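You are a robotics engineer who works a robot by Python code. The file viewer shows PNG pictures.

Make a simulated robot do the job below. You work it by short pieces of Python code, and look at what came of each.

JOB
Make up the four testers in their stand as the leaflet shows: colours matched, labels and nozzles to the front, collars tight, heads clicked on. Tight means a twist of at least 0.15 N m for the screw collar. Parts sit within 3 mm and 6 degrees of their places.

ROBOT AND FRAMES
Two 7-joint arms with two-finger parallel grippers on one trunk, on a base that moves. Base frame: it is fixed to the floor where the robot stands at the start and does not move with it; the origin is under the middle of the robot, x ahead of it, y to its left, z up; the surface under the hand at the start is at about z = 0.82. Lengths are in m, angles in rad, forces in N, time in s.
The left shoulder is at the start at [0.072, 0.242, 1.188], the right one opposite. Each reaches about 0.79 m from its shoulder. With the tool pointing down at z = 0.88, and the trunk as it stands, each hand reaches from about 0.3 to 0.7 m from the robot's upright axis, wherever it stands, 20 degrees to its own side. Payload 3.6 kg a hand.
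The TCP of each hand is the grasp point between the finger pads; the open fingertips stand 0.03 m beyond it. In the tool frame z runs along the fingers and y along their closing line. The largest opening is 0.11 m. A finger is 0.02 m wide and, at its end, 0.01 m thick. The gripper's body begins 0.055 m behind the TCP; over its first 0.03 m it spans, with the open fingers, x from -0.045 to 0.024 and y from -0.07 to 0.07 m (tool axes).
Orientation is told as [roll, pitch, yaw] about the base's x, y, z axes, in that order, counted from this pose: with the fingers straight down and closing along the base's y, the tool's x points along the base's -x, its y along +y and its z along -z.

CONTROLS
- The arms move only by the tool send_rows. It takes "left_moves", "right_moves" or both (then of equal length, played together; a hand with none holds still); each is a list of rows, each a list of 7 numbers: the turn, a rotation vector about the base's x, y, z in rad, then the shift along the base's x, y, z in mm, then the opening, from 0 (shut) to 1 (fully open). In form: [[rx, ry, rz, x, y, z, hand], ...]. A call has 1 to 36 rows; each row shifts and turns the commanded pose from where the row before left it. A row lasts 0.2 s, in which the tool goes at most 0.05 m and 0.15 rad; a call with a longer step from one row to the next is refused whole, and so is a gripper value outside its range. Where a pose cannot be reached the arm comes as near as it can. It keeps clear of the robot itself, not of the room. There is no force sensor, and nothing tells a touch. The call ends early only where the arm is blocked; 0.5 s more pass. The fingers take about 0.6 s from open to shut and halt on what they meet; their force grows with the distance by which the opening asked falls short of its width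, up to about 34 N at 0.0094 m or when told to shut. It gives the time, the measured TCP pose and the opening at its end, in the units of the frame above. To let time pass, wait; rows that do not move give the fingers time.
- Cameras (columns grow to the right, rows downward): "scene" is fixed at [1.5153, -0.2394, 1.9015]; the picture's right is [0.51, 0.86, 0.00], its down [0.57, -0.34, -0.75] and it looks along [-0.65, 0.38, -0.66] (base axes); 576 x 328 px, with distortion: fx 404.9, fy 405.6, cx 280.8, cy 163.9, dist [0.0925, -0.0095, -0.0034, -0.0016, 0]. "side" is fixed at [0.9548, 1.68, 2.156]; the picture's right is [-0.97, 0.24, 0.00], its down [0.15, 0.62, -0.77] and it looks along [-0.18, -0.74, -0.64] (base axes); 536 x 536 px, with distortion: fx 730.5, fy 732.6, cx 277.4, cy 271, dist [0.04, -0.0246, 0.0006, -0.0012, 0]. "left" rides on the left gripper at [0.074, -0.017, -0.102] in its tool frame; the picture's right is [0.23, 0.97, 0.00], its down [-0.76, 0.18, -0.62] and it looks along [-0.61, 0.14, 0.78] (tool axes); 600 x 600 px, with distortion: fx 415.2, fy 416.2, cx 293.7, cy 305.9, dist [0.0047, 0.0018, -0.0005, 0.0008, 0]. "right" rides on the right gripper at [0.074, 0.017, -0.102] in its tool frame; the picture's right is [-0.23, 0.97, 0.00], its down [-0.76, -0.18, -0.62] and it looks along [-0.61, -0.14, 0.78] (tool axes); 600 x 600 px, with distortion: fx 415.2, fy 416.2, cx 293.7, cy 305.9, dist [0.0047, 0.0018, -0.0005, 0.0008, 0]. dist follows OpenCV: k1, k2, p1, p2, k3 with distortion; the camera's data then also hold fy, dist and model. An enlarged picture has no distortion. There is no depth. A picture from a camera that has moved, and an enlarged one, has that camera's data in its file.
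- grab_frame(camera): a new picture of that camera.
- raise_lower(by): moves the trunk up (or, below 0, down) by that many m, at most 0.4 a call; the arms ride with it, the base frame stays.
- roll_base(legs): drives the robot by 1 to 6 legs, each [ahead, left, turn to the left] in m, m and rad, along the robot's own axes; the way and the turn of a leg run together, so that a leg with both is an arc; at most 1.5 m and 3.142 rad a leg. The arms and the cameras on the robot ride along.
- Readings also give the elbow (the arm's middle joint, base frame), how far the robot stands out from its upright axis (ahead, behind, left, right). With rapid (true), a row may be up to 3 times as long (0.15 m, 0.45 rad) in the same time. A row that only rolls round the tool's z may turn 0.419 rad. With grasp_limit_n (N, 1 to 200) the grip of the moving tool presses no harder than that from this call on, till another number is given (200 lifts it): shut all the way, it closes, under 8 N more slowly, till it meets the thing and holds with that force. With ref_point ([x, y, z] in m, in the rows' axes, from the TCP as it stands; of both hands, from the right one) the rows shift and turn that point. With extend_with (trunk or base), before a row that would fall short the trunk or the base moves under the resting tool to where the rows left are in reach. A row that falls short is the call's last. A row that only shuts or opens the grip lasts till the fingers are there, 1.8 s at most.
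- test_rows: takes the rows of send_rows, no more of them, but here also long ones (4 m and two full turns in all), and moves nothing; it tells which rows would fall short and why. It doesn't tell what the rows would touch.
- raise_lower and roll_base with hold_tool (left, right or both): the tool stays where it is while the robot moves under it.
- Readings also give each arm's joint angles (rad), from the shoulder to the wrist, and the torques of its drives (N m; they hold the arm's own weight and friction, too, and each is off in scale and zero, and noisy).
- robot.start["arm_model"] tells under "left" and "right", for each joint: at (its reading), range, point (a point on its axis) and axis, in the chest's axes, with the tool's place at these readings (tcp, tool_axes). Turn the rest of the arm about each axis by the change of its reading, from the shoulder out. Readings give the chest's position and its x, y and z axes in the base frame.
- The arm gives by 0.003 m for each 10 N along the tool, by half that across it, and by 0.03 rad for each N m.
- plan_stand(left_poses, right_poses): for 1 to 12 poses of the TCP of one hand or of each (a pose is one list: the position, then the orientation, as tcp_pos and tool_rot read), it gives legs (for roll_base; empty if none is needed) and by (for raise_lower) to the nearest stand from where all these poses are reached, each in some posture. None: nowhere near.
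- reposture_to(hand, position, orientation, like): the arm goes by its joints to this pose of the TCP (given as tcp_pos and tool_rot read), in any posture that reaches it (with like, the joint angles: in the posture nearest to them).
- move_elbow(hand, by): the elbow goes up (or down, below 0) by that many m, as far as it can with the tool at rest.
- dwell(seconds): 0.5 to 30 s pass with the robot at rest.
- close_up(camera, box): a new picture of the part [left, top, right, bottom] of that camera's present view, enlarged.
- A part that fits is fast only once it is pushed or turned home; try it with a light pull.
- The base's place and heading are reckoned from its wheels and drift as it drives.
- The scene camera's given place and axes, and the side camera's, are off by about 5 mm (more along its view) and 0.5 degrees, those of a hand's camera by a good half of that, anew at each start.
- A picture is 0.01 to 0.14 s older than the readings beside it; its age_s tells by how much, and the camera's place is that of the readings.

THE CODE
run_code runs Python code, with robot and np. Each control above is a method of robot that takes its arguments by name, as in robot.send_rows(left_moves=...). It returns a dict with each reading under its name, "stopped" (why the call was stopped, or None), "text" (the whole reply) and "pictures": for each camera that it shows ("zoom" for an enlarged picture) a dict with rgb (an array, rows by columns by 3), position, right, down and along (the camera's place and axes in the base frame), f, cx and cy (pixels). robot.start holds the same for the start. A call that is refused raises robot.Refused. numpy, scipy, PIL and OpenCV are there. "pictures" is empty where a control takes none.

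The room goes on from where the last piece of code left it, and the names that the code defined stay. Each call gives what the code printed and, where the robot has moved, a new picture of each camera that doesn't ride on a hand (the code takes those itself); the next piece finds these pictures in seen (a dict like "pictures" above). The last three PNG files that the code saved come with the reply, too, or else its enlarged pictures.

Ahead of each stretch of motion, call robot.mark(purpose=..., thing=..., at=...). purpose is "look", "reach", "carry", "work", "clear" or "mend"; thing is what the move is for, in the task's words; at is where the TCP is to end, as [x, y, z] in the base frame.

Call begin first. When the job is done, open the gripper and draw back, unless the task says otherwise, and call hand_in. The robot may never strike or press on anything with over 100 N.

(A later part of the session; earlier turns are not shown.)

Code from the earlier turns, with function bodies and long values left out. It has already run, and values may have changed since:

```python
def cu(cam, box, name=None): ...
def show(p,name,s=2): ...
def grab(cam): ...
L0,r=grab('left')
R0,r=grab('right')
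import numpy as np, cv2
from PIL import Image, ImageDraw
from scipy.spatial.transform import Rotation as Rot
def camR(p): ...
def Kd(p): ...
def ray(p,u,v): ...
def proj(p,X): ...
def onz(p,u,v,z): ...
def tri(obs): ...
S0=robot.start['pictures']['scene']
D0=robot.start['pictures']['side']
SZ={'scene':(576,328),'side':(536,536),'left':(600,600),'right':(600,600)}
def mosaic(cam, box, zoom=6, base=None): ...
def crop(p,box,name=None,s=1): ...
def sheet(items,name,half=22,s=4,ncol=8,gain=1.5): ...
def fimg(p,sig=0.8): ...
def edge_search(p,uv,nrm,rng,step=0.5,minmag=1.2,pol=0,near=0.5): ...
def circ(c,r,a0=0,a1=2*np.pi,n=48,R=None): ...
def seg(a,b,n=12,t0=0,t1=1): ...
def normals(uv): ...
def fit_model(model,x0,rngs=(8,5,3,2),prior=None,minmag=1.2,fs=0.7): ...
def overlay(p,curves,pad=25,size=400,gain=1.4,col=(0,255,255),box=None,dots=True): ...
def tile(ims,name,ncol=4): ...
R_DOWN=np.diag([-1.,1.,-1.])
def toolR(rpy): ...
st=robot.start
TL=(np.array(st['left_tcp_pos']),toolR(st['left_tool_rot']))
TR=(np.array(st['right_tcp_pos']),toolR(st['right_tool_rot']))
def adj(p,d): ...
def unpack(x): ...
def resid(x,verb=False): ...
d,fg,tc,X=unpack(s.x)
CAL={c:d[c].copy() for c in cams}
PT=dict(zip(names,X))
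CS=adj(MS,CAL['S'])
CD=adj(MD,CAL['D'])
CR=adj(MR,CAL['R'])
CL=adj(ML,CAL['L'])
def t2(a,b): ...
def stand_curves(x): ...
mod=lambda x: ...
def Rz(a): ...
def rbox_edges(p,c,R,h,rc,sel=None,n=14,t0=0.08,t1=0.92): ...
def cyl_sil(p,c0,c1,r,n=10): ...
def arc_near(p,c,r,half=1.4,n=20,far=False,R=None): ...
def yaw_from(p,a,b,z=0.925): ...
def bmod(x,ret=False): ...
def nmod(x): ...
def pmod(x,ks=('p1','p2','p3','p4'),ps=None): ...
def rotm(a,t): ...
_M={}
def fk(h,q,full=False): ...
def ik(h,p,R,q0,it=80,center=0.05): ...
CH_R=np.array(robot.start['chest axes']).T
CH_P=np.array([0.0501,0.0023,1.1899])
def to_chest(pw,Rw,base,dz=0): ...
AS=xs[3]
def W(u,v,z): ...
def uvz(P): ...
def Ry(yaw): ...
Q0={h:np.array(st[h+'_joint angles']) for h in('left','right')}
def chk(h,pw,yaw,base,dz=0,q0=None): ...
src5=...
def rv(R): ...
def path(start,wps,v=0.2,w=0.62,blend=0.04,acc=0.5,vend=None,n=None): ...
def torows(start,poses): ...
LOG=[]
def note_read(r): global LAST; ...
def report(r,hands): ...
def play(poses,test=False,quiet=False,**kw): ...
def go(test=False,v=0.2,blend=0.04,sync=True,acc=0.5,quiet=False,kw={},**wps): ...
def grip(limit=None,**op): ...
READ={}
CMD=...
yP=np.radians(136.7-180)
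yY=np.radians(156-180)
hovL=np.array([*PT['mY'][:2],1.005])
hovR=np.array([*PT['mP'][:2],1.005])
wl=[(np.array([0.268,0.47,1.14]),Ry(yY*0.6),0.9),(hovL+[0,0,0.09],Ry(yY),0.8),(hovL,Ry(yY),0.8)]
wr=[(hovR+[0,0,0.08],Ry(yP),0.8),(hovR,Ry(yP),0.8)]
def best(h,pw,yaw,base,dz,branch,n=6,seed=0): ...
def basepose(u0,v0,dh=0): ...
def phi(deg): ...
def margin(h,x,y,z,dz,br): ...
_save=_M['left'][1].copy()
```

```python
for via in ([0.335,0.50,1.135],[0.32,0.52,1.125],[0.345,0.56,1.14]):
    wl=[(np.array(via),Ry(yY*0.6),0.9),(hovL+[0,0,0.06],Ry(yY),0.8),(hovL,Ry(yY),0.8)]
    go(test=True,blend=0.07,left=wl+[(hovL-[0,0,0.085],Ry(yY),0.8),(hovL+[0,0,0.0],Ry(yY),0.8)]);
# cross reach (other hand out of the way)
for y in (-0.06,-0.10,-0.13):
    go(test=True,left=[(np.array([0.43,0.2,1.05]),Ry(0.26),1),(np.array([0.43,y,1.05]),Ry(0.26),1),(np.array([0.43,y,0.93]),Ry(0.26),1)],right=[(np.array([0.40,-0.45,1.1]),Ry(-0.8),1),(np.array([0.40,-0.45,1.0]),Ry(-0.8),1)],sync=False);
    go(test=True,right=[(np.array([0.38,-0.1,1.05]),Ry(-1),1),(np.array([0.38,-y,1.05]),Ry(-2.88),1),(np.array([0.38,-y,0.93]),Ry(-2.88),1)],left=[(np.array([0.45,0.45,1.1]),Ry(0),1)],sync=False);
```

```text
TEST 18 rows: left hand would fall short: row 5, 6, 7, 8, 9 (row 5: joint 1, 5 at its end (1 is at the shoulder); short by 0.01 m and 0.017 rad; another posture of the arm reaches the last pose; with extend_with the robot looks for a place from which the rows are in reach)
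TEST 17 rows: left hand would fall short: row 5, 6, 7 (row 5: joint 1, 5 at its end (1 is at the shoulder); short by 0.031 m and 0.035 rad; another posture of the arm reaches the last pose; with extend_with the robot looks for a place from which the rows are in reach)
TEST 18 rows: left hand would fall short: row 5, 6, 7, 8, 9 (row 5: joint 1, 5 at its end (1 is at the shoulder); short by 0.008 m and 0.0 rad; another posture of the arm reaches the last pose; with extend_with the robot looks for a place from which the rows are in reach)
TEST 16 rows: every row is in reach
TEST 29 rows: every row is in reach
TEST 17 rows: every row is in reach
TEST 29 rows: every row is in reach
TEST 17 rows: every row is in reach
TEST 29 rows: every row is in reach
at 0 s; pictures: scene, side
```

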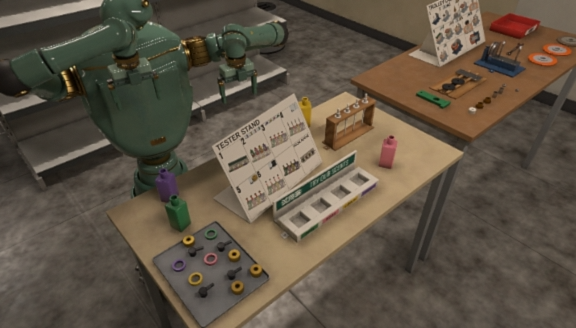

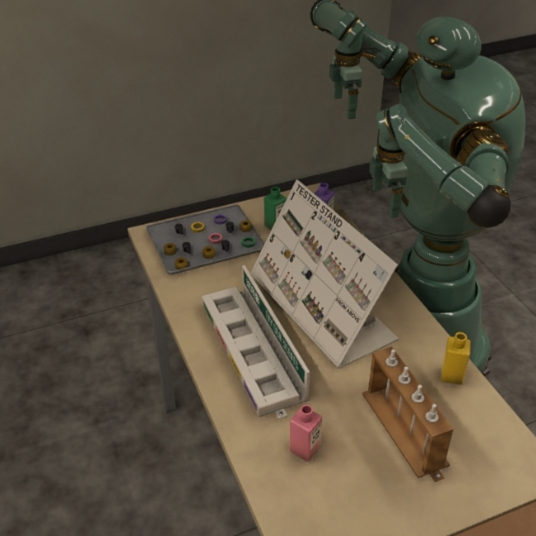

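```python
def swivel(h,q,steps=25,ds=0.08):
    p,R=fk(h,q); out=[]
    rg=_M[h][1]
    for sg in(1,-1):
        qq=q.copy(); prev=None; o=[]
        for k in range(steps):
            pp,RR,P,A=fk(h,qq,True); J=np.vstack([np.cross(A,pp-P).T,A.T]); n=np.linalg.svd(J)[2][-1]
            n=n*np.sign(n@prev) if prev is not None else n*sg*np.sign(n[0]); prev=n; qq=qq+ds*n
            for _ in range(3):
                pp,RR,P,A=fk(h,qq,True); J=np.vstack([np.cross(A,pp-P).T,A.T]); qq=qq+np.linalg.pinv(J)@np.r_[p-pp,rv(R@RR.T)]
            o.append((qq.copy(),CH_R@P[3]+CH_P))
        out.append(o)
    return out[1][::-1]+out[0]
for q,e in swivel('left',Q0['left'],20,0.12)[::2]: print(np.round(q,2),np.round(e,3))
q,e,m=chk('left',hovL+[0,0,0.1],yY,(0,0,0)); print('target')
for q,e in swivel('left',q,16,0.2)[::3]: print(np.round(q,2),np.round(e,3))
```

```text
[ 1.65  1.13 -0.93  2.28  3.93 -3.56  3.21] [0.226 0.515 1.194]
[ 1.58  1.1  -0.85  2.28  3.8  -3.43  3.1 ] [0.231 0.512 1.185]
[ 1.54  1.08 -0.8   2.28  3.66 -3.29  2.98] [0.235 0.51  1.178]
[ 1.52  1.08 -0.78  2.28  3.52 -3.16  2.85] [0.236 0.509 1.176]
[ 1.53  1.08 -0.79  2.28  3.39 -3.02  2.71] [0.235 0.509 1.178]
[ 1.57  1.1  -0.83  2.28  3.26 -2.88  2.57] [0.232 0.512 1.183]
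[ 1.63  1.12 -0.91  2.28  3.15 -2.75  2.43] [0.227 0.515 1.191]
[ 1.71  1.14 -1.01  2.28  3.05 -2.63  2.31] [0.221 0.518 1.202]
[ 1.82  1.17 -1.13  2.28  2.97 -2.52  2.2 ] [0.214 0.52  1.215]
[ 1.94  1.19 -1.27  2.28  2.91 -2.42  2.1 ] [0.207 0.523 1.227]
[ 2.14  1.2  -1.49  2.28  2.84 -2.29  1.98] [0.196 0.524 1.247]
[ 2.27  1.2  -1.65  2.28  2.8  -2.21  1.9 ] [0.189 0.524 1.26 ]
[ 2.41  1.19 -1.81  2.28  2.77 -2.13  1.83] [0.182 0.523 1.273]
[ 2.55  1.17 -1.97  2.28  2.74 -2.05  1.75] [0.175 0.521 1.288]
[ 2.69  1.15 -2.13  2.28  2.72 -1.97  1.68] [0.167 0.518 1.304]
[ 2.82  1.11 -2.28  2.28  2.7  -1.88  1.6 ] [0.158 0.513 1.321]
[ 2.94  1.05 -2.43  2.28  2.69 -1.78  1.51] [0.149 0.505 1.341]
[ 3.04  0.98 -2.57  2.28  2.68 -1.67  1.4 ] [0.139 0.493 1.364]
[ 3.12  0.89 -2.69  2.28  2.69 -1.55  1.29] [0.128 0.477 1.388]
[ 3.19  0.78 -2.8   2.28  2.72 -1.44  1.16] [0.119 0.457 1.412]
target
[-0.47  2.85 -1.27  1.71  4.07 -1.22 -1.65] [0.243 0.362 1.42 ]
[-0.22  2.75 -1.11  1.71  3.64 -1.1  -1.39] [0.181 0.387 1.443]
[ 0.01  2.63 -0.99  1.71  3.24 -1.09 -1.06] [0.119 0.418 1.443]
[ 0.26  2.48 -0.88  1.71  2.89 -1.23 -0.72] [0.061 0.454 1.419]
[ 0.55  2.29 -0.81  1.71  2.64 -1.48 -0.39] [0.013 0.492 1.37 ]
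[ 0.88  2.11 -0.83  1.71  2.52 -1.81 -0.11] [-0.011  0.523  1.304]
[ 1.41  1.94 -1.04  1.71  2.52 -2.25  0.21] [-0.01   0.544  1.228]
[ 1.81  1.88 -1.28  1.71  2.61 -2.53  0.43] [0.001 0.55  1.189]
[ 2.15  1.86 -1.52  1.71  2.78 -2.83  0.68] [0.013 0.551 1.163]
[ 2.28  1.86 -1.61  1.71  3.07 -3.17  1.01] [0.019 0.551 1.154]
[ 2.12  1.86 -1.5   1.71  3.41 -3.48  1.32] [0.012 0.551 1.165]
at 0 s; pictures: none, as the robot has not moved
```

```python
for vias in ([[0.315,0.38,1.08],[0.29,0.54,1.045]],[[0.32,0.34,1.07],[0.29,0.52,1.03]],[[0.325,0.30,1.06],[0.29,0.50,1.02]]):
    wl=[(np.array(vias[0]),Ry(yY*0.2),0.95),(np.array(vias[1]),Ry(yY*0.8),0.85),(hovL,Ry(yY),0.8)]
    go(test=True,blend=0.07,left=wl+[(hovL-[0,0,0.085],Ry(yY),0.8),(hovL+[0,0,0.03],Ry(yY),0.8)]);
```

```text
TEST 17 rows: every row is in reach
TEST 17 rows: every row is in reach
TEST 18 rows: every row is in reach
at 0 s; pictures: scene, side
```

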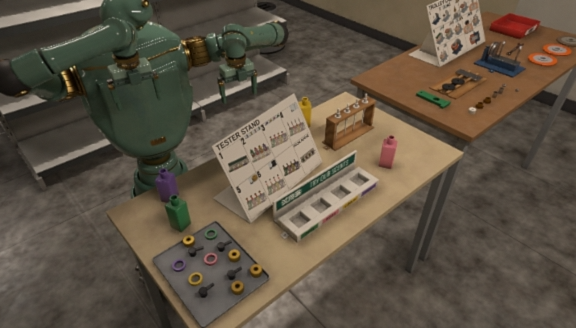

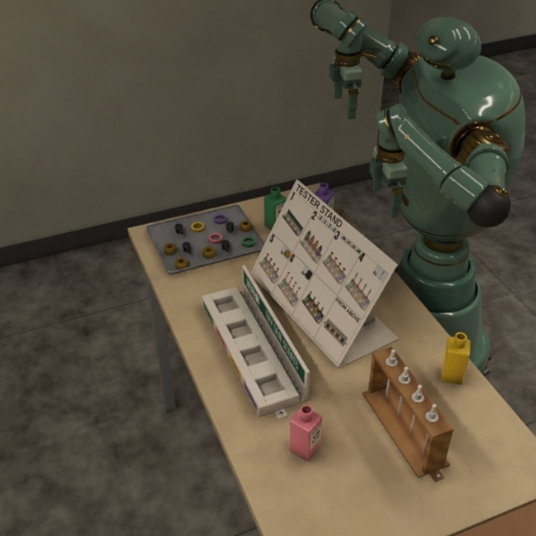

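```python
def mark(purpose,thing,at): robot.mark(purpose=purpose,thing=thing,at=[round(float(a),4) for a in at])
wl=[(np.array([0.312,0.38,1.082]),Ry(yY*0.2),0.95),(np.array([0.283,0.54,1.045]),Ry(yY*0.8),0.85),(hovL,Ry(yY),0.8)]
wr=[(hovR+[0,0,0.08],Ry(yP),0.8),(hovR,Ry(yP),0.8)]
mark('reach','lemon bottle and lavender bottle',hovL-[0,0,0.083])
r=go(blend=0.07,left=wl,right=wr)
L1,_=grab('left'); R1,_=grab('right')
for h,p in(('left',L1),('right',R1)):
    print(h,CMD[h][1].T@(p['position']-CMD[h][0]),READ[h][1].T@(p['position']-READ[h][0])); print((CMD[h][1].T@camR(p)).T)
tile([Image.fromarray(L1['rgb']),Image.fromarray(R1['rgb'])],'a')
```

```text
left read [0.2616 0.6229 1.0048] -cmd mm [ 0.7  0.7 -0.2] rot [-0.003  0.003  0.001] open 0.0881 q [ 2.08  1.96 -1.76  1.78  2.23 -2.17  0.16] tq [0.8, -4.11, 5.87, 0.44, -0.04, -0.23, 0.04]
right read [ 0.3926 -0.0521  1.0055] -cmd mm [-0.5  0.6  0.5] rot [-0.003  0.001 -0.002] open 0.0879 q [ 1.8   0.41 -1.63  2.01 -2.09  1.84 -1.37] tq [14.09, -0.08, 7.14, -1.79, -0.13, 0.07, -0.01]
t 3.4 stopped None
left [ 0.0727 -0.0182 -0.1007] [ 0.0733 -0.0194 -0.1007]
[[ 0.2253  0.9743  0.0012]
 [-0.7626  0.1771 -0.6221]
 [-0.6064  0.1393  0.7829]]
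right [ 0.0736  0.0177 -0.1041] [ 0.0728  0.0171 -0.1037]
[[-0.2288  0.9735  0.0009]
 [-0.7608 -0.1782 -0.624 ]
 [-0.6073 -0.1434  0.7814]]
at 3 s; pictures: scene, side, a.png
```

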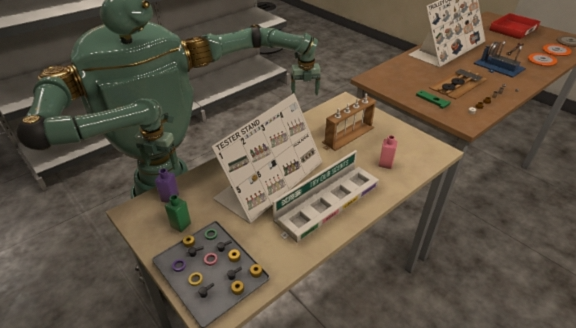

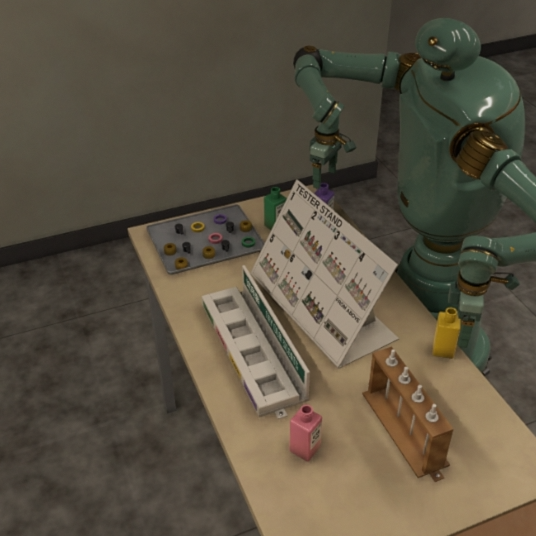

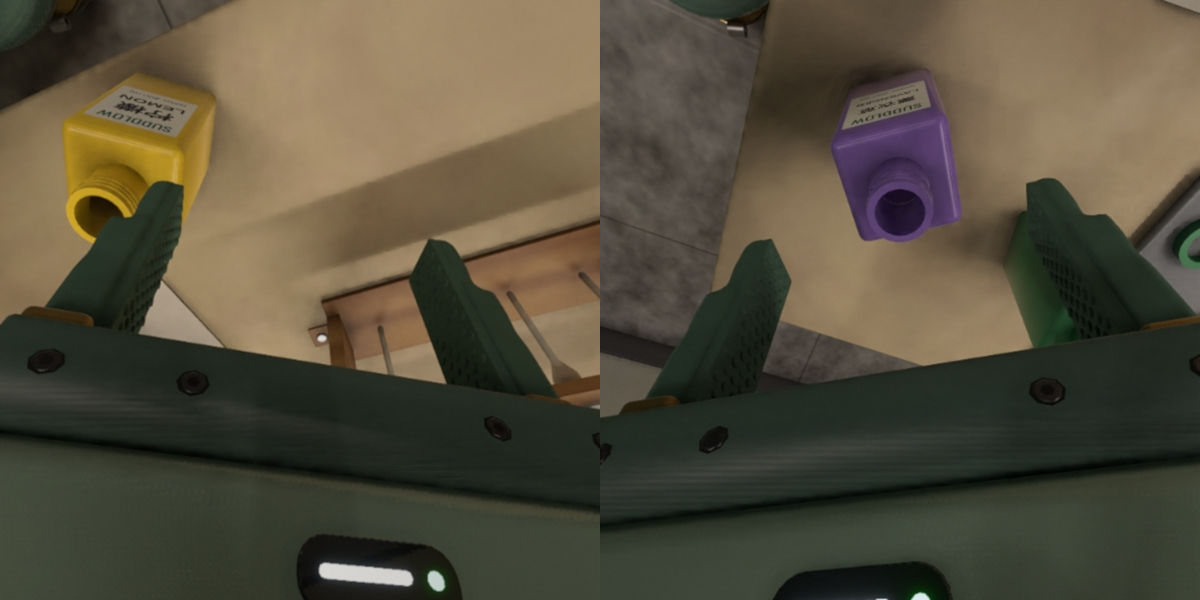

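```python
def fx(cam,P,half=None,zoom=6):
    """enlarged, calibrated picture of a fixed camera about world point P"""
    base={'scene':S0,'side':D0}[cam]; c={'scene':'S','side':'D'}[cam]
    uv=proj(adj(base,CAL[c]),P)[0]; W_,H_=SZ[cam]; w,h=W_/zoom/2,H_/zoom/2
    if half is None: half=(w,h)
    p=mosaic(cam,[uv[0]-half[0],uv[1]-half[1],uv[0]+half[0],uv[1]+half[1]],zoom); return adj(p,CAL[c])
D1=seen['side']; S1=seen['scene']
dD=np.abs(D1['rgb'].astype(int)-D0['rgb']).sum(2); dS=np.abs(S1['rgb'].astype(int)-S0['rgb']).sum(2)
tile([Image.fromarray(np.clip(dD*2,0,255).astype(np.uint8)).convert('RGB'),Image.fromarray(np.clip(dS*2,0,255).astype(np.uint8)).convert('RGB')],'a')
pY=fx('side',[0.27,0.56,0.92]); pP=fx('scene',PT['mP'])
tile([Image.fromarray(pY['rgb']),Image.fromarray(pP['rgb'])],'b')
print(onz(adj(L1,CAL['L']),104,210,0.955),onz(adj(D0,CAL['D']),451,313,0.955),onz(adj(R1,CAL['R']),300,211,0.955))
```

```text
[0.2447 0.5425 0.955 ] [0.2507 0.5441 0.955 ] [ 0.394  -0.0516  0.955 ]
at 3 s; pictures: a.png, b.png
```

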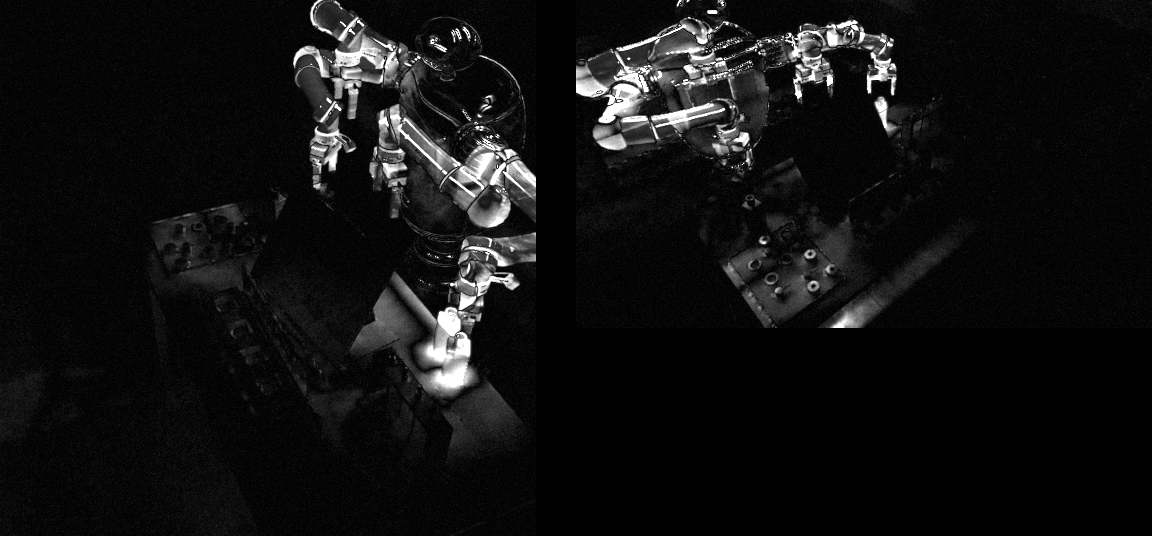

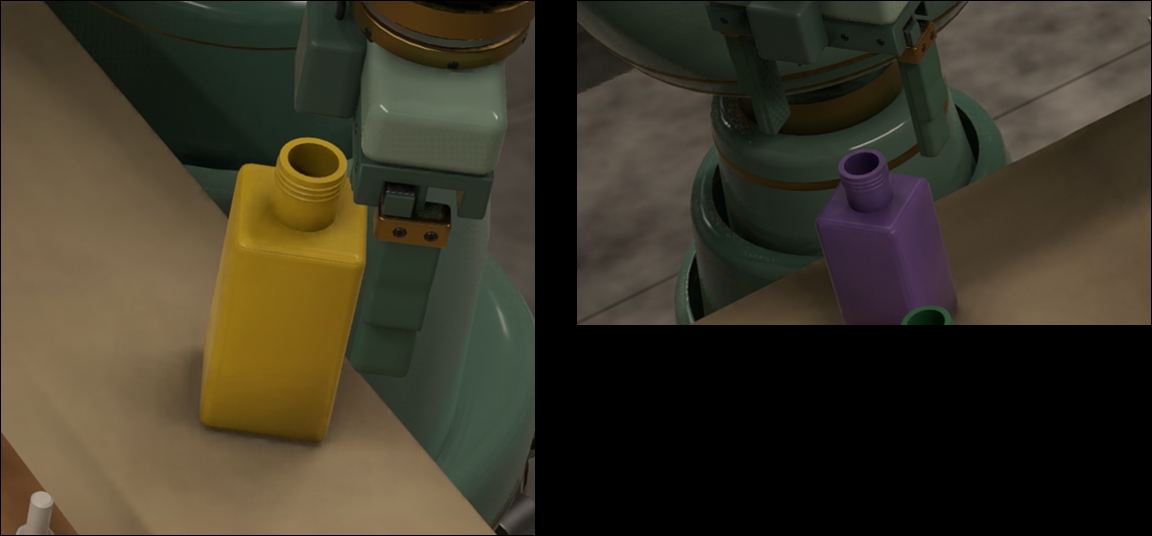

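```python
TC={}
for h,T,p,o in(('left',TL,CL,tc[:3]),('right',TR,CR,tc[3:])):
    TC[h]=(T[1].T@(p['position']-T[0]-o),T[1].T@camR(p)); print(h,TC[h][0])
HB={'left':L0,'right':R0}
def place(p,h,pose=None):
    """hand picture with the calibrated camera put at tool pose (p,R); None: tool frame"""
    q=p if '_f' in p else (fimg(p),p)[1]
    q=dict(q); P,R=(np.zeros(3),np.eye(3)) if pose is None else pose[:2]
    q['position']=P+R@TC[h][0]; q['right'],q['down'],q['along']=(R@TC[h][1]).T; return q
def hp(h,Pt=(0,0,0.04),zoom=2):
    """enlarged hand picture about tool-frame point Pt"""
    b=dict(HB[h]); b['position']=TC[h][0]; b['right'],b['down'],b['along']=TC[h][1].T
    uv=proj(b,Pt)[0]; w=300/zoom; x=min(max(uv[0]-w,0),600-2*w); y=min(max(uv[1]-w,0),600-2*w)
    p=cu(h,[float(x),float(y),float(x+2*w),float(y+2*w)]); p['cam']=h; return p
def intool(pose,P): return pose[1].T@(np.array(P)-pose[0])
def mouth(ps,c0,free_z=True,rin=0.0100,rout=0.0133,rngs=(10,5,3,2),zsig=None):
    def mod(x):
        c=[x[0],x[1],x[2] if free_z else c0[2]]; return [(p,circ(c,r)) for p in ps for r in (rin,rout)]
    pr=(lambda x:[(x[2]-c0[2])/(zsig or 1)])
    x,inf=fit_model(mod,c0,rngs=rngs,prior=pr); return x,inf,mod
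xY,inf,mod=mouth([pY],[0.2507,0.5441,0.955],False); print('side',xY,inf['med'],inf['inl'])
hL=place(hp('left',intool(CMD['left'],xY+[0,0,-0.03]),2.2),'left',CMD['left']); hR=place(hp('right',intool(CMD['right'],PT['mP']-[0,0,0.03]),2.2),'right',CMD['right'])
xL,inf,modL=mouth([hL],xY,rngs=(16,8,4,2)); print('left',xL,inf['med'],inf['inl'])
xR,inf,modR=mouth([hR],PT['mP'],rngs=(16,8,4,2)); print('right',xR,PT['mP'],inf['med'],inf['inl'])
def body(ps,c,yaw,zb,rngs=(8,4,2,2),fix=None):
    sel={}
    def mod(x):
        out=[]
        for j,p in enumerate(ps):
            C,s_=rbox_edges(p,np.array([c[0],c[1],c[2]-0.0272-0.054]),Rz(x[0]),[x[1],x[1],0.054],x[2],sel.get(j)); sel[j]=s_
            out+=[(p,k) for k,e in zip(C,s_) if not (e[0]<2 and e[2]==-1)]
        return out
    x,inf=fit_model(mod,[yaw,0.025,0.003],rngs=rngs,prior=lambda x:[(x[1]-0.025)/0.0003,(x[2]-0.003)/0.0005]); return x,inf,mod
b1,inf,m1=body([hL],xL,np.radians(155),0); print(np.degrees(b1[0]),b1,inf['med'],inf['inl'])
b2,inf,m2=body([hR],xR,np.radians(136.7),0); print(np.degrees(b2[0]),b2,inf['med'],inf['inl'])
tile([overlay(hL,[C for _,C in modL(xL)+m1(b1)],size=600,gain=1.1),overlay(hR,[C for _,C in modR(xR)+m2(b2)],size=600)],'a')
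```

```text
left [ 0.0729 -0.0214 -0.1061]
right [ 0.0717  0.0144 -0.1022]
side [0.2475 0.539  0.955 ] 0.07 1.0
left [0.2484 0.539  0.9549] 0.38 0.94
right [ 0.3944 -0.0537  0.954 ] [ 0.3931 -0.0527  0.955 ] 0.56 0.98
155.81498974593543 [2.7195 0.0254 0.0028] 0.52 0.81
135.42103420968547 [2.3635 0.0255 0.0033] 0.71 0.69
at 3 s; pictures: a.png
```

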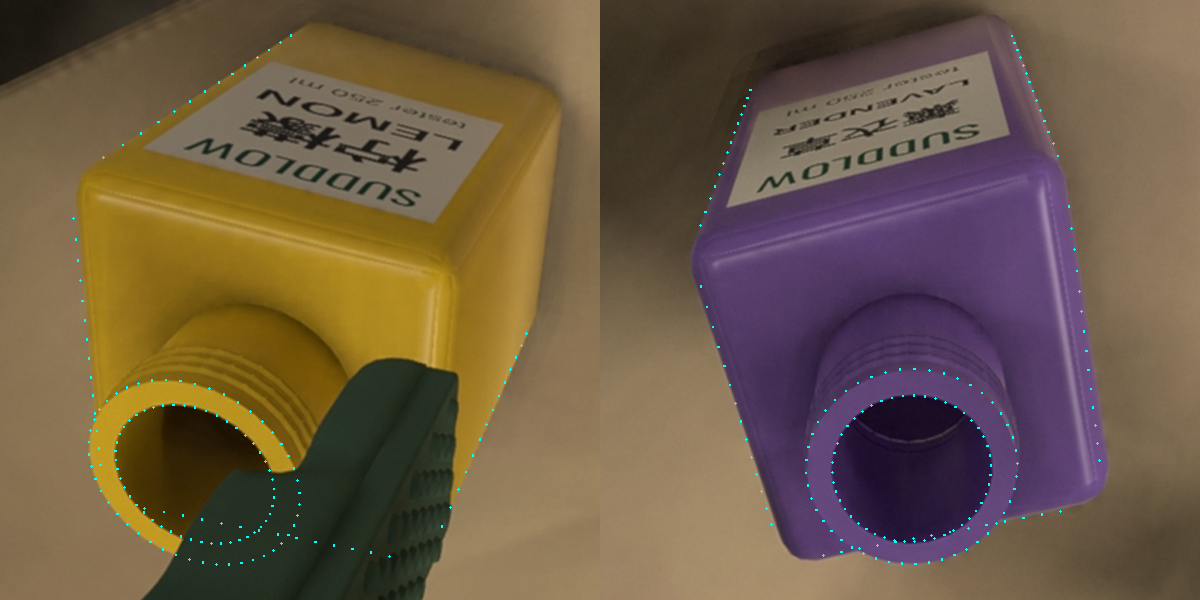

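```python
gL=np.array([0.2483,0.539,0.922]); gR=np.array([0.3942,-0.0535,0.922]); yY=np.radians(155.8-180); yP=np.radians(136.0-180)
wl=[(gL+[0,0,0.08],Ry(yY),0.8),(gL,Ry(yY),0.7,0.1)]
wr=[(gR+[0,0,0.06],Ry(yP),0.8),(gR,Ry(yP),0.7,0.1)]
r=go(test=True,blend=0.015,left=wl,right=wr)
if 'every row' in r['text']:
    mark('reach','lemon bottle and lavender bottle',gL)
    r=go(blend=0.015,left=wl,right=wr)
    hL=place(hp('left',(0,0,-0.01),1.6),'left'); hR=place(hp('right',(0,0,-0.01),1.6),'right')
    tile([Image.fromarray(hL['rgb']),Image.fromarray(hR['rgb'])],'a')
```

```text
TEST 8 rows: every row is in reach
left read [0.249  0.5387 0.9212] -cmd mm [ 0.7 -0.3 -0.8] rot [-0.001 -0.001  0.004] open 0.0768 q [ 2.15  2.08 -2.07  2.09  1.95 -1.91  0.26] tq [0.05, -4.24, 5.19, 0.91, -0.08, -0.12, -0.07]
right read [ 0.3945 -0.0525  0.9239] -cmd mm [0.3 1.  1.9] rot [-0.     0.003 -0.002] open 0.0766 q [ 1.63  0.41 -1.72  1.98 -2.24  1.72 -1.31] tq [13.52, -0.79, 6.95, -0.41, -0.2, 0.01, -0.02]
t 6.1 stopped None
at 6 s; pictures: scene, side, a.png
```

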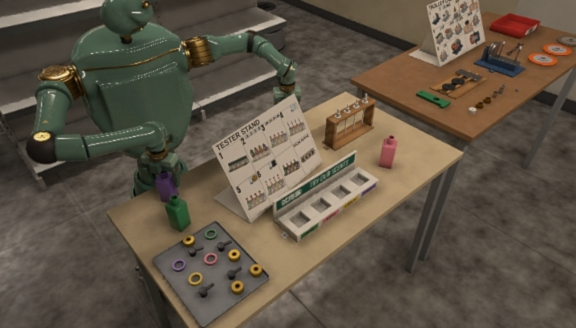

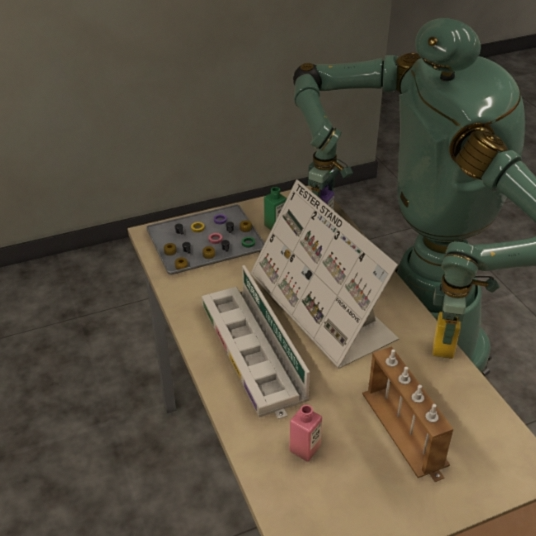

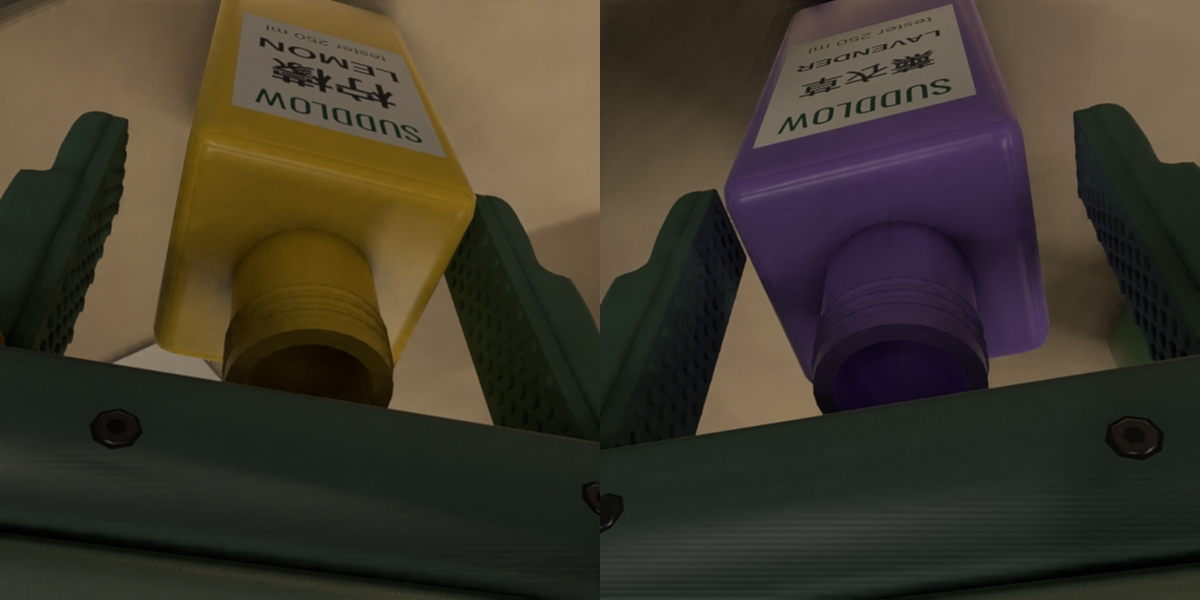

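```python
r=grip(limit=25,left=0,right=0)
hL=place(hp('left',(0,0,0.0),1.6),'left'); hR=place(hp('right',(0,0,0.0),1.6),'right')
wl=[(gL+[0,0,0.118],Ry(yY),0)]; wr=[(gR+[0,0,0.15],Ry(yP),0)]
t=go(test=True,left=wl,right=wr)
if 'every row' in t['text'] and 0.045<r['left_opening']<0.056 and 0.045<r['right_opening']<0.056:
    mark('carry','lemon bottle and lavender bottle',wl[0][0])
    r=go(left=wl,right=wr,v=0.15)
    print(r['stands out'],r['left_elbow'],r['right_elbow'],r['robot x, y, heading'],r['chest position'])
    hL2=place(hp('left',(0,0,0.0),1.6),'left'); hR2=place(hp('right',(0,0,0.0),1.6),'right')
    tile([Image.fromarray(p['rgb']).resize((400,400)) for p in (hL,hR,hL2,hR2)],'a')
```

```text
left read [0.2493 0.5391 0.9212] -cmd mm [ 1.   0.1 -0.8] rot [-0.001  0.     0.003] open 0.0516 q [ 2.14  2.08 -2.07  2.09  1.95 -1.91  0.25] tq [0.39, -4.53, 5.32, 0.7, -0.04, -0.18, 0.01]
right read [ 0.3922 -0.053   0.9212] -cmd mm [-2.   0.5 -0.8] rot [-0.     0.006 -0.002] open 0.0517 q [ 1.63  0.4  -1.72  1.97 -2.24  1.72 -1.31] tq [14.0, -0.32, 7.01, -0.5, -0.13, 0.04, -0.03]
t 7.8 stopped None
TEST 6 rows: every row is in reach
left read [0.2474 0.5387 1.0397] -cmd mm [-0.9 -0.3 -0.3] rot [-0.001  0.     0.003] open 0.0516 q [ 1.96  2.02 -1.59  2.11  2.4  -2.26  0.49] tq [0.69, -3.14, 5.28, -0.43, -0.08, -0.14, -0.07]
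right read [ 0.3922 -0.0567  1.0734] -cmd mm [-2.  -3.2  1.4] rot [-0.     0.006 -0.002] open 0.0517 q [ 1.92  0.42 -1.56  1.98 -1.98  1.93 -1.44] tq [14.04, 0.1, 6.98, -2.48, -0.21, 0.03, -0.04]
t 9.6 stopped None
[0.452, 0.27, 0.609, 0.398] [-0.0325, 0.5365, 1.166] [0.3607, -0.3423, 1.2514] [0.0021, -0.0015, -0.001] [0.0506, -0.0005, 1.1929]
at 10 s; pictures: scene, side, a.png
```

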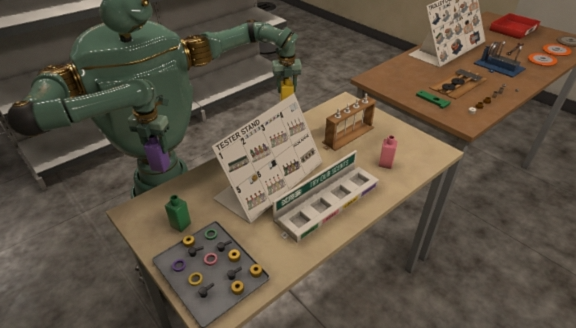

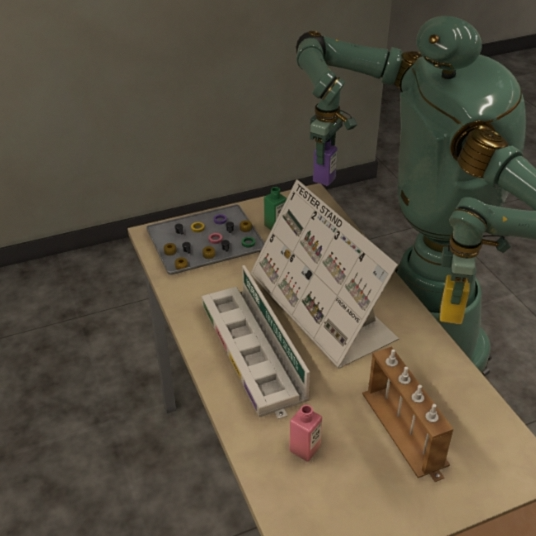

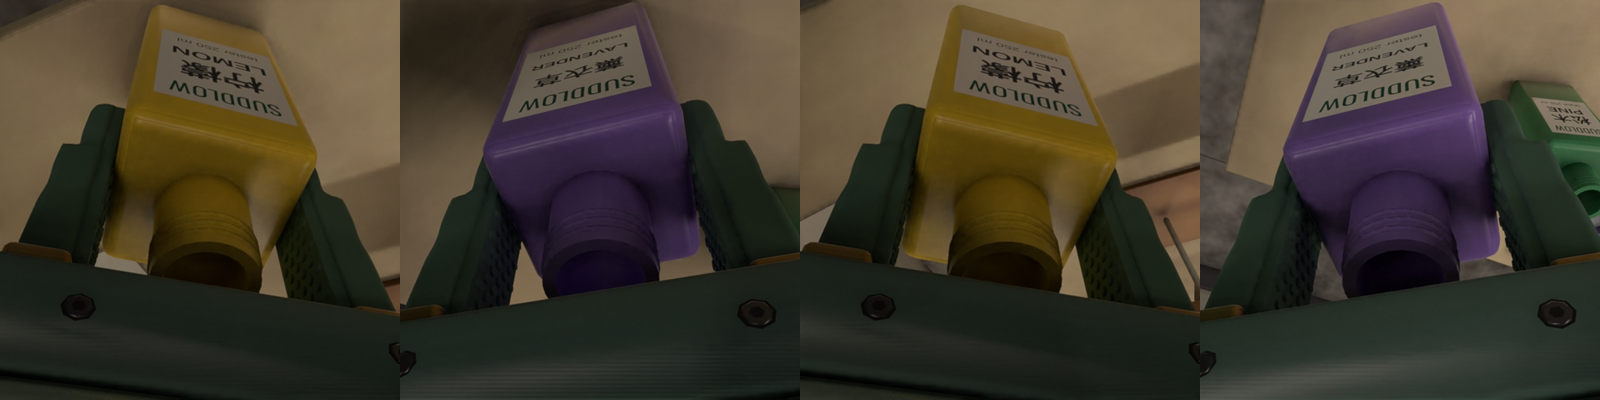

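```python
def label_edges(c,R,g,n=14):
    hw,ly,z0,z1=g; P=[c+R@np.array([hw+0.0002,y,z]) for y,z in((-ly,z0),(ly,z0),(ly,z1),(-ly,z1))]
    return [seg(P[j],P[(j+1)%4],n,0.06,0.94) for j in range(4)]
cK=np.array([*PT['mK'][:2],0.82])
x,inf=fit_model(lambda x:[(CD,C) for C in label_edges(cK,Rz(x[0]),[0.026,*x[1:]])],[np.radians(130.85),0.021,0.033,0.097],rngs=(12,6,3,2)); print(np.degrees(x[0]),x,inf['med'],inf['inl'])
LAB=[0.026,*x[1:]]
ims=[overlay(CD,label_edges(cK,Rz(x[0]),LAB),size=400,pad=40)]
BG=dict(hw=0.026,rc=0.005,zs=0.108,zt=0.135)
def bottle_curves(p,c,R,sel,key,hand=False,G=BG,lab=None,top=True):
    C,s_=rbox_edges(p,c+R@[0,0,G['zs']/2],R,[G['hw'],G['hw'],G['zs']/2],G['rc'],sel.get(key)); sel[key]=s_
    out=list(C)
    if sel.setdefault((key,'lab'),bool((R.T@(p['position']-c-R@[G['hw'],0,0.06]))[0]/np.linalg.norm(p['position']-c)>0.15)): out+=label_edges(c,R,lab or LAB)
    if top:
        if hand: out+=[arc_near(p,c+R@[0,0,G['zt']],r,1.2,R=R) for r in(0.01,0.0133)]+[arc_near(p,c+R@[0,0,G['zs']],0.013,1.1,R=R)]
        else: out+=[circ(c+R@[0,0,G['zt']],r,R=R,n=32) for r in(0.01,0.0133)]
    return out
def pose6(x,R0): return np.array(x[:3]),Rot.from_rotvec(x[3:6]).as_matrix()@R0
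def fit_bottle(ps,c0,R0,hand=False,rngs=(12,6,3,2),top=True,rsig=0.03):
    sel={}
    mod=lambda x:[(p,C) for j,p in enumerate(ps) for C in bottle_curves(p,*pose6(x,R0),sel,j,hand,top=top)]
    x,inf=fit_model(mod,[*c0,0,0,0],rngs=rngs,prior=lambda x:x[3:]/rsig)
    return pose6(x,R0),inf,mod(x)
RBT=np.diag([1.,-1,-1])  # bottle axes in the tool frame, label toward the camera
INH={}
for h,p in(('left',hL2),('right',hR2)):
    (c,R),inf,cv=fit_bottle([p],[0,0,0.102],RBT,True,rngs=(16,8,4,3,2)); INH[h]=(c,R); print(h,c*1000,np.degrees(rv(R@RBT.T)),inf['med'],inf['inl']); ims.append(overlay(p,[C for _,C in cv],size=600,box=(0,0,600,600)))
tile(ims,'a',3)
```

```text
130.43616716824323 [2.2765 0.0197 0.0399 0.092 ] 0.15 0.94
left [  1.2987   0.0762 100.1477] [-0.0785  0.0819  1.4499] 0.56 0.68
right [ -0.0689   0.6093 101.9   ] [-0.3643 -0.3669 -1.3633] 0.63 0.64
at 10 s; pictures: a.png
```

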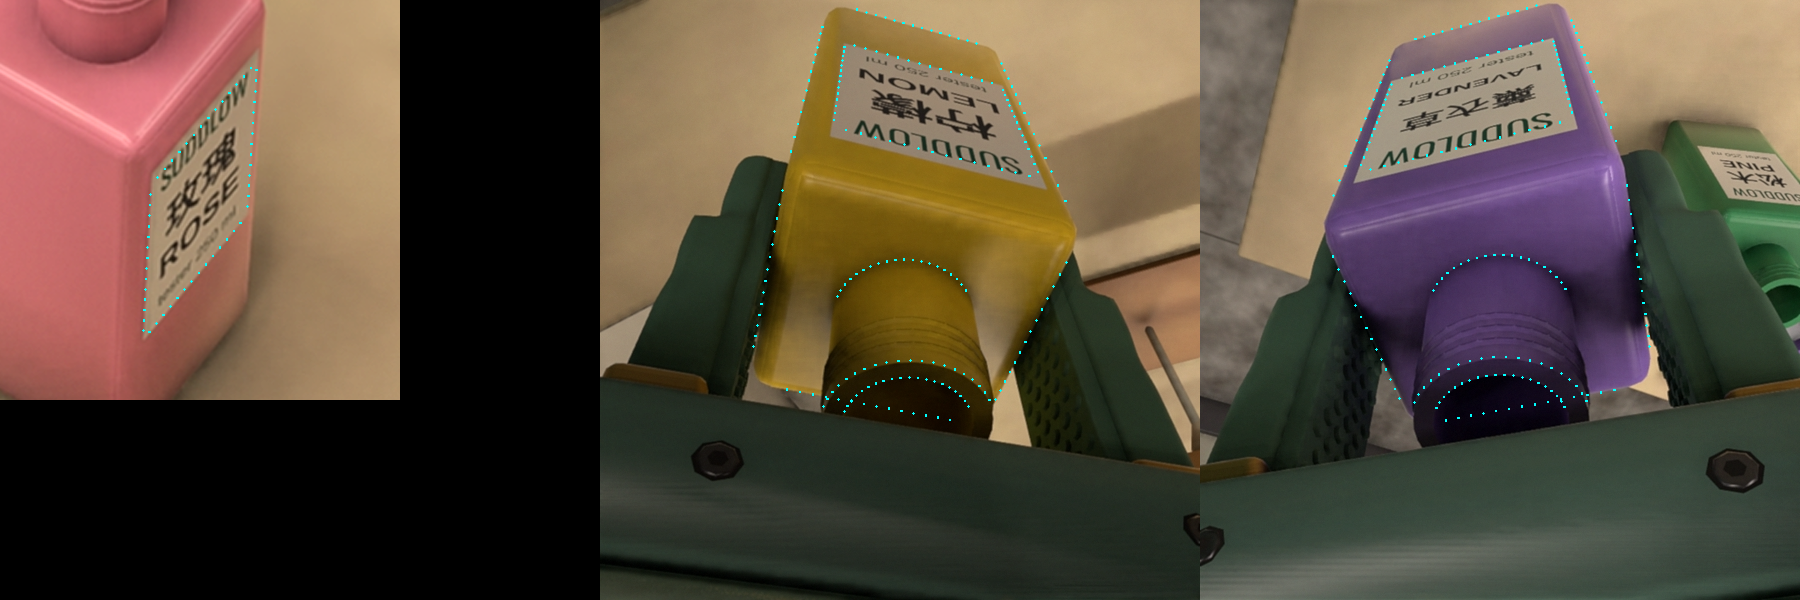

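```python
sel={}
def gmod(x):
    G=dict(hw=x[12],rc=x[13],zs=x[14],zt=0.135); lab=[x[12],*x[15:18]]; out=[]
    for j,p in enumerate((hL2,hR2)): out+=[(p,C) for C in bottle_curves(p,*pose6(x[6*j:6*j+6],RBT),sel,j,True,G,lab)]
    c=np.array([x[19],x[20],x[21]])
    for j,p in enumerate((CS,CD)): out+=[(p,C) for C in bottle_curves(p,c,Rz(x[18]),sel,j+2,False,G,lab)]
    return out
x0=[0.0005,0,0.101,0,0,0,0,0.0005,0.102,0,0,0,0.026,0.004,0.108,0.0215,0.039,0.099,np.radians(130.8),*cK]
xg,inf=fit_model(gmod,x0,rngs=(8,5,3,2,2)); print(np.round(xg[:12]*1000,2),np.round(xg[12:18]*1000,2),np.degrees(xg[18]),xg[19:],inf['med'],inf['inl'])
cv=gmod(xg)
tile([overlay(p,[C for q,C in cv if q is p],size=500,pad=30) for p in (hL2,hR2,CD)],'a',3)
```

```text
[  1.46   0.05  99.69  -1.74   0.44  23.65  -0.01   0.14 101.69  -2.51  -6.88 -22.48] [ 25.88   5.21 107.98  20.02  39.42  96.02] 130.9237462516336 [0.6629 0.7463 0.82  ] 0.22 0.89
at 10 s; pictures: a.png
```

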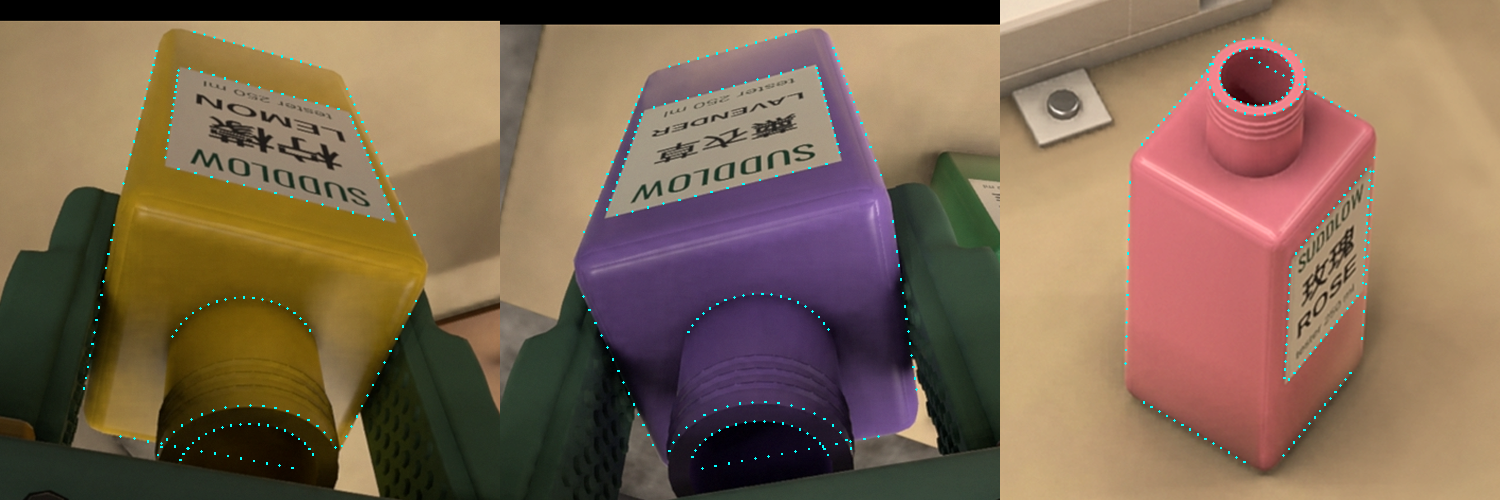

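```python
BG=dict(hw=0.0259,rc=0.0052,zs=0.108,zt=0.135); LAB=[0.0259,0.020,0.0394,0.096]
INH={'left':pose6(xg[:6],RBT),'right':pose6(xg[6:12],RBT)}
def comp(a,b): return a[0]+a[1]@b[0],a[1]@b[1]
def inv(a): return -a[1].T@a[0],a[1].T
ims=[]; FXP={}
for h in('left','right'):
    c,R=comp(CMD[h],INH[h]); ps=[fx('side',c+[0,0,0.07]),fx('scene',c+[0,0,0.07])]; FXP[h]=ps
    (c2,R2),inf,cv=fit_bottle(ps,c,R,rngs=(8,4,2,2),top=False)
    print(h,'bottom diff mm',np.round((c2-c)*1000,2),'rot deg',np.degrees(rv(R2@R.T)),inf['med'],inf['inl'])
    T=comp((c2,R2),inv(INH[h])); print('  tool diff',np.round((T[0]-CMD[h][0])*1000,2))
    ims+=[overlay(p,[C for q,C in cv if q is p],size=400,pad=40) for p in ps]
tile(ims,'a')
for cmd,r in LOG: print([np.round((np.array(r[h+'_tcp_pos'])-cmd[h][0])*1000,1) for h in('left','right')])
```

```text
left bottom diff mm [-0.07  0.17 -0.86] rot deg [ 0.6903 -0.3093  0.4495] 0.22 0.82
  tool diff [-0.6  -1.03 -0.87]
right bottom diff mm [-2.5  -1.67  1.1 ] rot deg [ 0.2138  0.4849 -0.0359] 0.31 0.88
  tool diff [-1.64 -2.05  1.1 ]
[array([ 0.7,  0.7, -0.2]), array([-0.5,  0.6,  0.5])]
[array([ 0.7, -0.3, -0.8]), array([0.3, 1. , 1.9])]
[array([ 1. ,  0.1, -0.8]), array([-2. ,  0.5, -0.8])]
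[array([-0.9, -0.3, -0.3]), array([-2. , -3.2,  1.4])]
at 10 s; pictures: a.png
```

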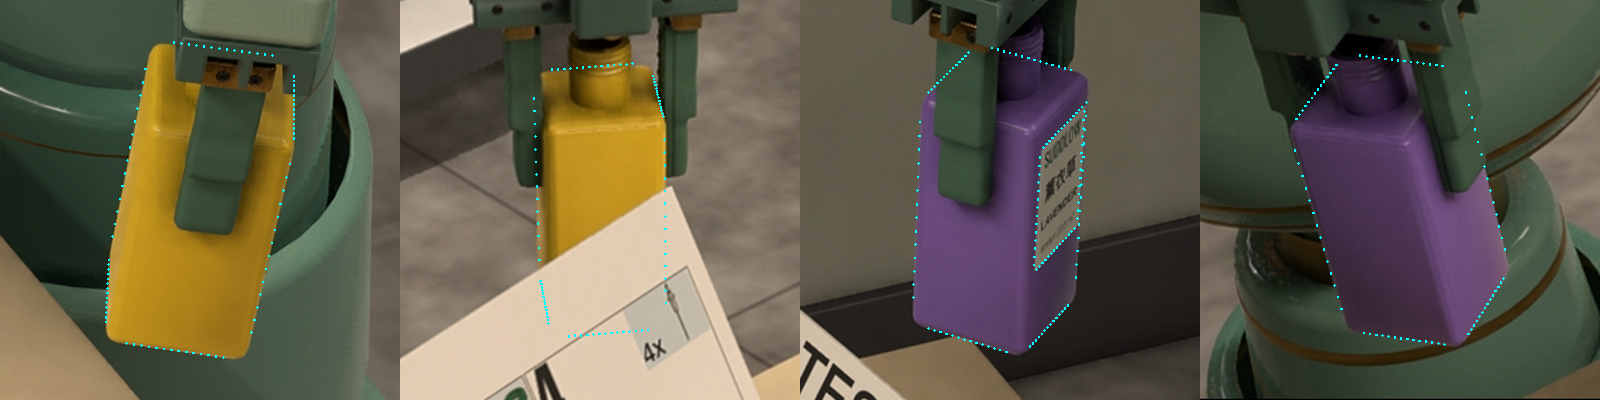

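```python
def leg_to(a,b):
    d=Rz(a[2])[:2,:2].T@(np.array(b[:2])-a[:2]); th=(b[2]-a[2]+np.pi)%(2*np.pi)-np.pi
    if abs(th)>1e-6:
        Vm=np.array([[np.sin(th),-(1-np.cos(th))],[1-np.cos(th),np.sin(th)]])/th; d=np.linalg.solve(Vm,d)
    return [float(d[0]),float(d[1]),float(th)]
def bp(u,v,hd): b=W(u,v,0); return np.array([b[0],b[1],AS+np.radians(hd)])
def base_move(legs,**kw):
    b0=np.array(LAST['robot x, y, heading']); r=robot.roll_base(legs=legs,**kw); note_read(r); b1=np.array(r['robot x, y, heading'])
    D=Rz(b1[2]-b0[2])
    for h in CMD:
        CMD[h]=(np.array([*b1[:2],0])+D@(CMD[h][0]-[*b0[:2],0]),D@CMD[h][1],CMD[h][2])
    print('base',b1,'uv',uvz([*b1[:2],0])[:2],'hd',np.degrees(b1[2]-AS),r['stands out']); report(r,CMD); return r
a=np.array(LAST['robot x, y, heading']); b=bp(-0.90,-0.60,0); lg=leg_to(a,b); print(lg,b)
fin=bp(0.39,-0.055,165)
mark('carry','lemon bottle and lavender bottle',W(0.02,0.10,1.07))
r=base_move([lg]); print(r['text'][:300])
```

```text
[-0.08930954779405374, -0.30654057169441495, 0.1673279673516319] [-0.0615 -0.314   0.1663]
base [-0.0589 -0.3204  0.168 ] uv [-0.8985 -0.6067] hd 0.09580041395958167 [0.452, 0.307, 0.609, 0.398]
left read [0.0946 0.2524 1.039 ] -cmd mm [ 1.7 -1.4 -1. ] rot [-0.002 -0.    -0.002] open 0.0516 q [ 1.96  2.02 -1.59  2.11  2.4  -2.26  0.49] tq [0.69, -2.86, 5.51, -0.39, 0.01, -0.21, -0.03]
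right read [ 0.3334 -0.3103  1.0734] -cmd mm [-3.  -4.6  1.4] rot [ 0.     0.007 -0.007] open 0.0517 q [ 1.92  0.42 -1.56  1.98 -1.98  1.93 -1.44] tq [13.75, 0.17, 7.0, -2.41, -0.11, 0.06, -0.05]
t 12.6 stopped None
time: 12.6
left_tcp_pos: [0.0946, 0.2524, 1.039]
left_tool_rot: [-0.002, -0.001, -0.255]
left_opening: 0.0516
left_joint angles: [1.958, 2.018, -1.588, 2.108, 2.402, -2.262, 0.49]
left_joint torques: [0.69, -2.86, 5.51, -0.39, 0.01, -0.21, -0.03]
left_elbow: [-0.1846, 0.2046, 1.1656]
right_tcp_pos:
at 13 s; pictures: scene, side
```

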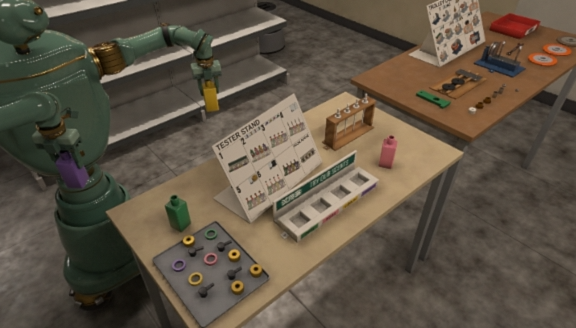

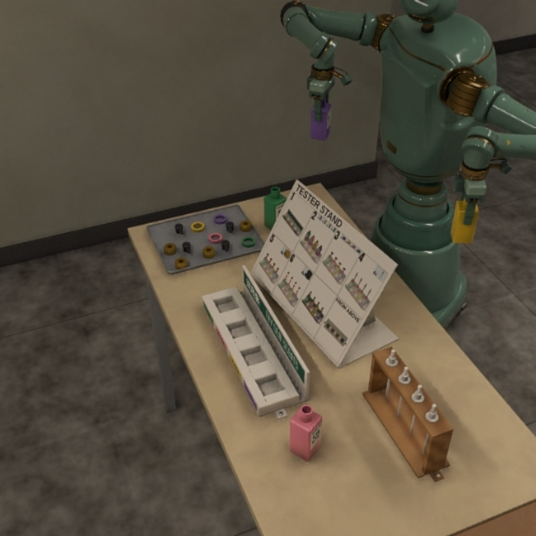

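```python
Dc=adj(D0,CAL['D'])
wall=[uvz(onz(Dc,*uv,0))[:2] for uv in [(0,267),(130,247),(372,179)]]; print(wall)
a=np.array(LAST['robot x, y, heading']); wp=[bp(-0.47,-1.03,90),bp(0.12,-1.03,90)]
legs=[]; 
for b in wp: legs.append(leg_to(a,b)); a=b
print(legs)
if max(w[1] for w in wall)<-1.42:
    r=base_move(legs)
    pl,_=grab('left'); pr,_=grab('right'); tile([Image.fromarray(pl['rgb']),Image.fromarray(pr['rgb'])],'a')
```

```text
[array([ 0.5829, -1.6702]), array([ 0.0011, -1.5866]), array([-1.3455, -1.6623])]
[[0.003538198980280499, -0.6688006349624555, 1.569124294146528], [-1.5546944051868383e-17, -0.5899999999999999, 0.0]]
base [ 1.027  -0.5593  1.757 ] uv [ 0.1329 -1.0221] hd 91.13879406024738 [0.452, 0.301, 0.608, 0.399]
left read [ 0.4493 -0.4192  1.0388] -cmd mm [-0.8 -1.2 -1.2] rot [0.001 0.001 0.008] open 0.0516 q [ 1.96  2.02 -1.59  2.11  2.4  -2.26  0.49] tq [0.55, -2.84, 5.57, -0.13, -0.09, -0.25, 0.03]
right read [ 1.0052 -0.1645  1.0741] -cmd mm [ 0.1 -0.1  2.1] rot [-0.005  0.002 -0.001] open 0.0517 q [ 1.92  0.42 -1.56  1.98 -1.98  1.93 -1.44] tq [13.55, 0.32, 7.4, -2.37, -0.17, -0.05, -0.03]
t 20.2 stopped None
at 20 s; pictures: scene, side, a.png
```

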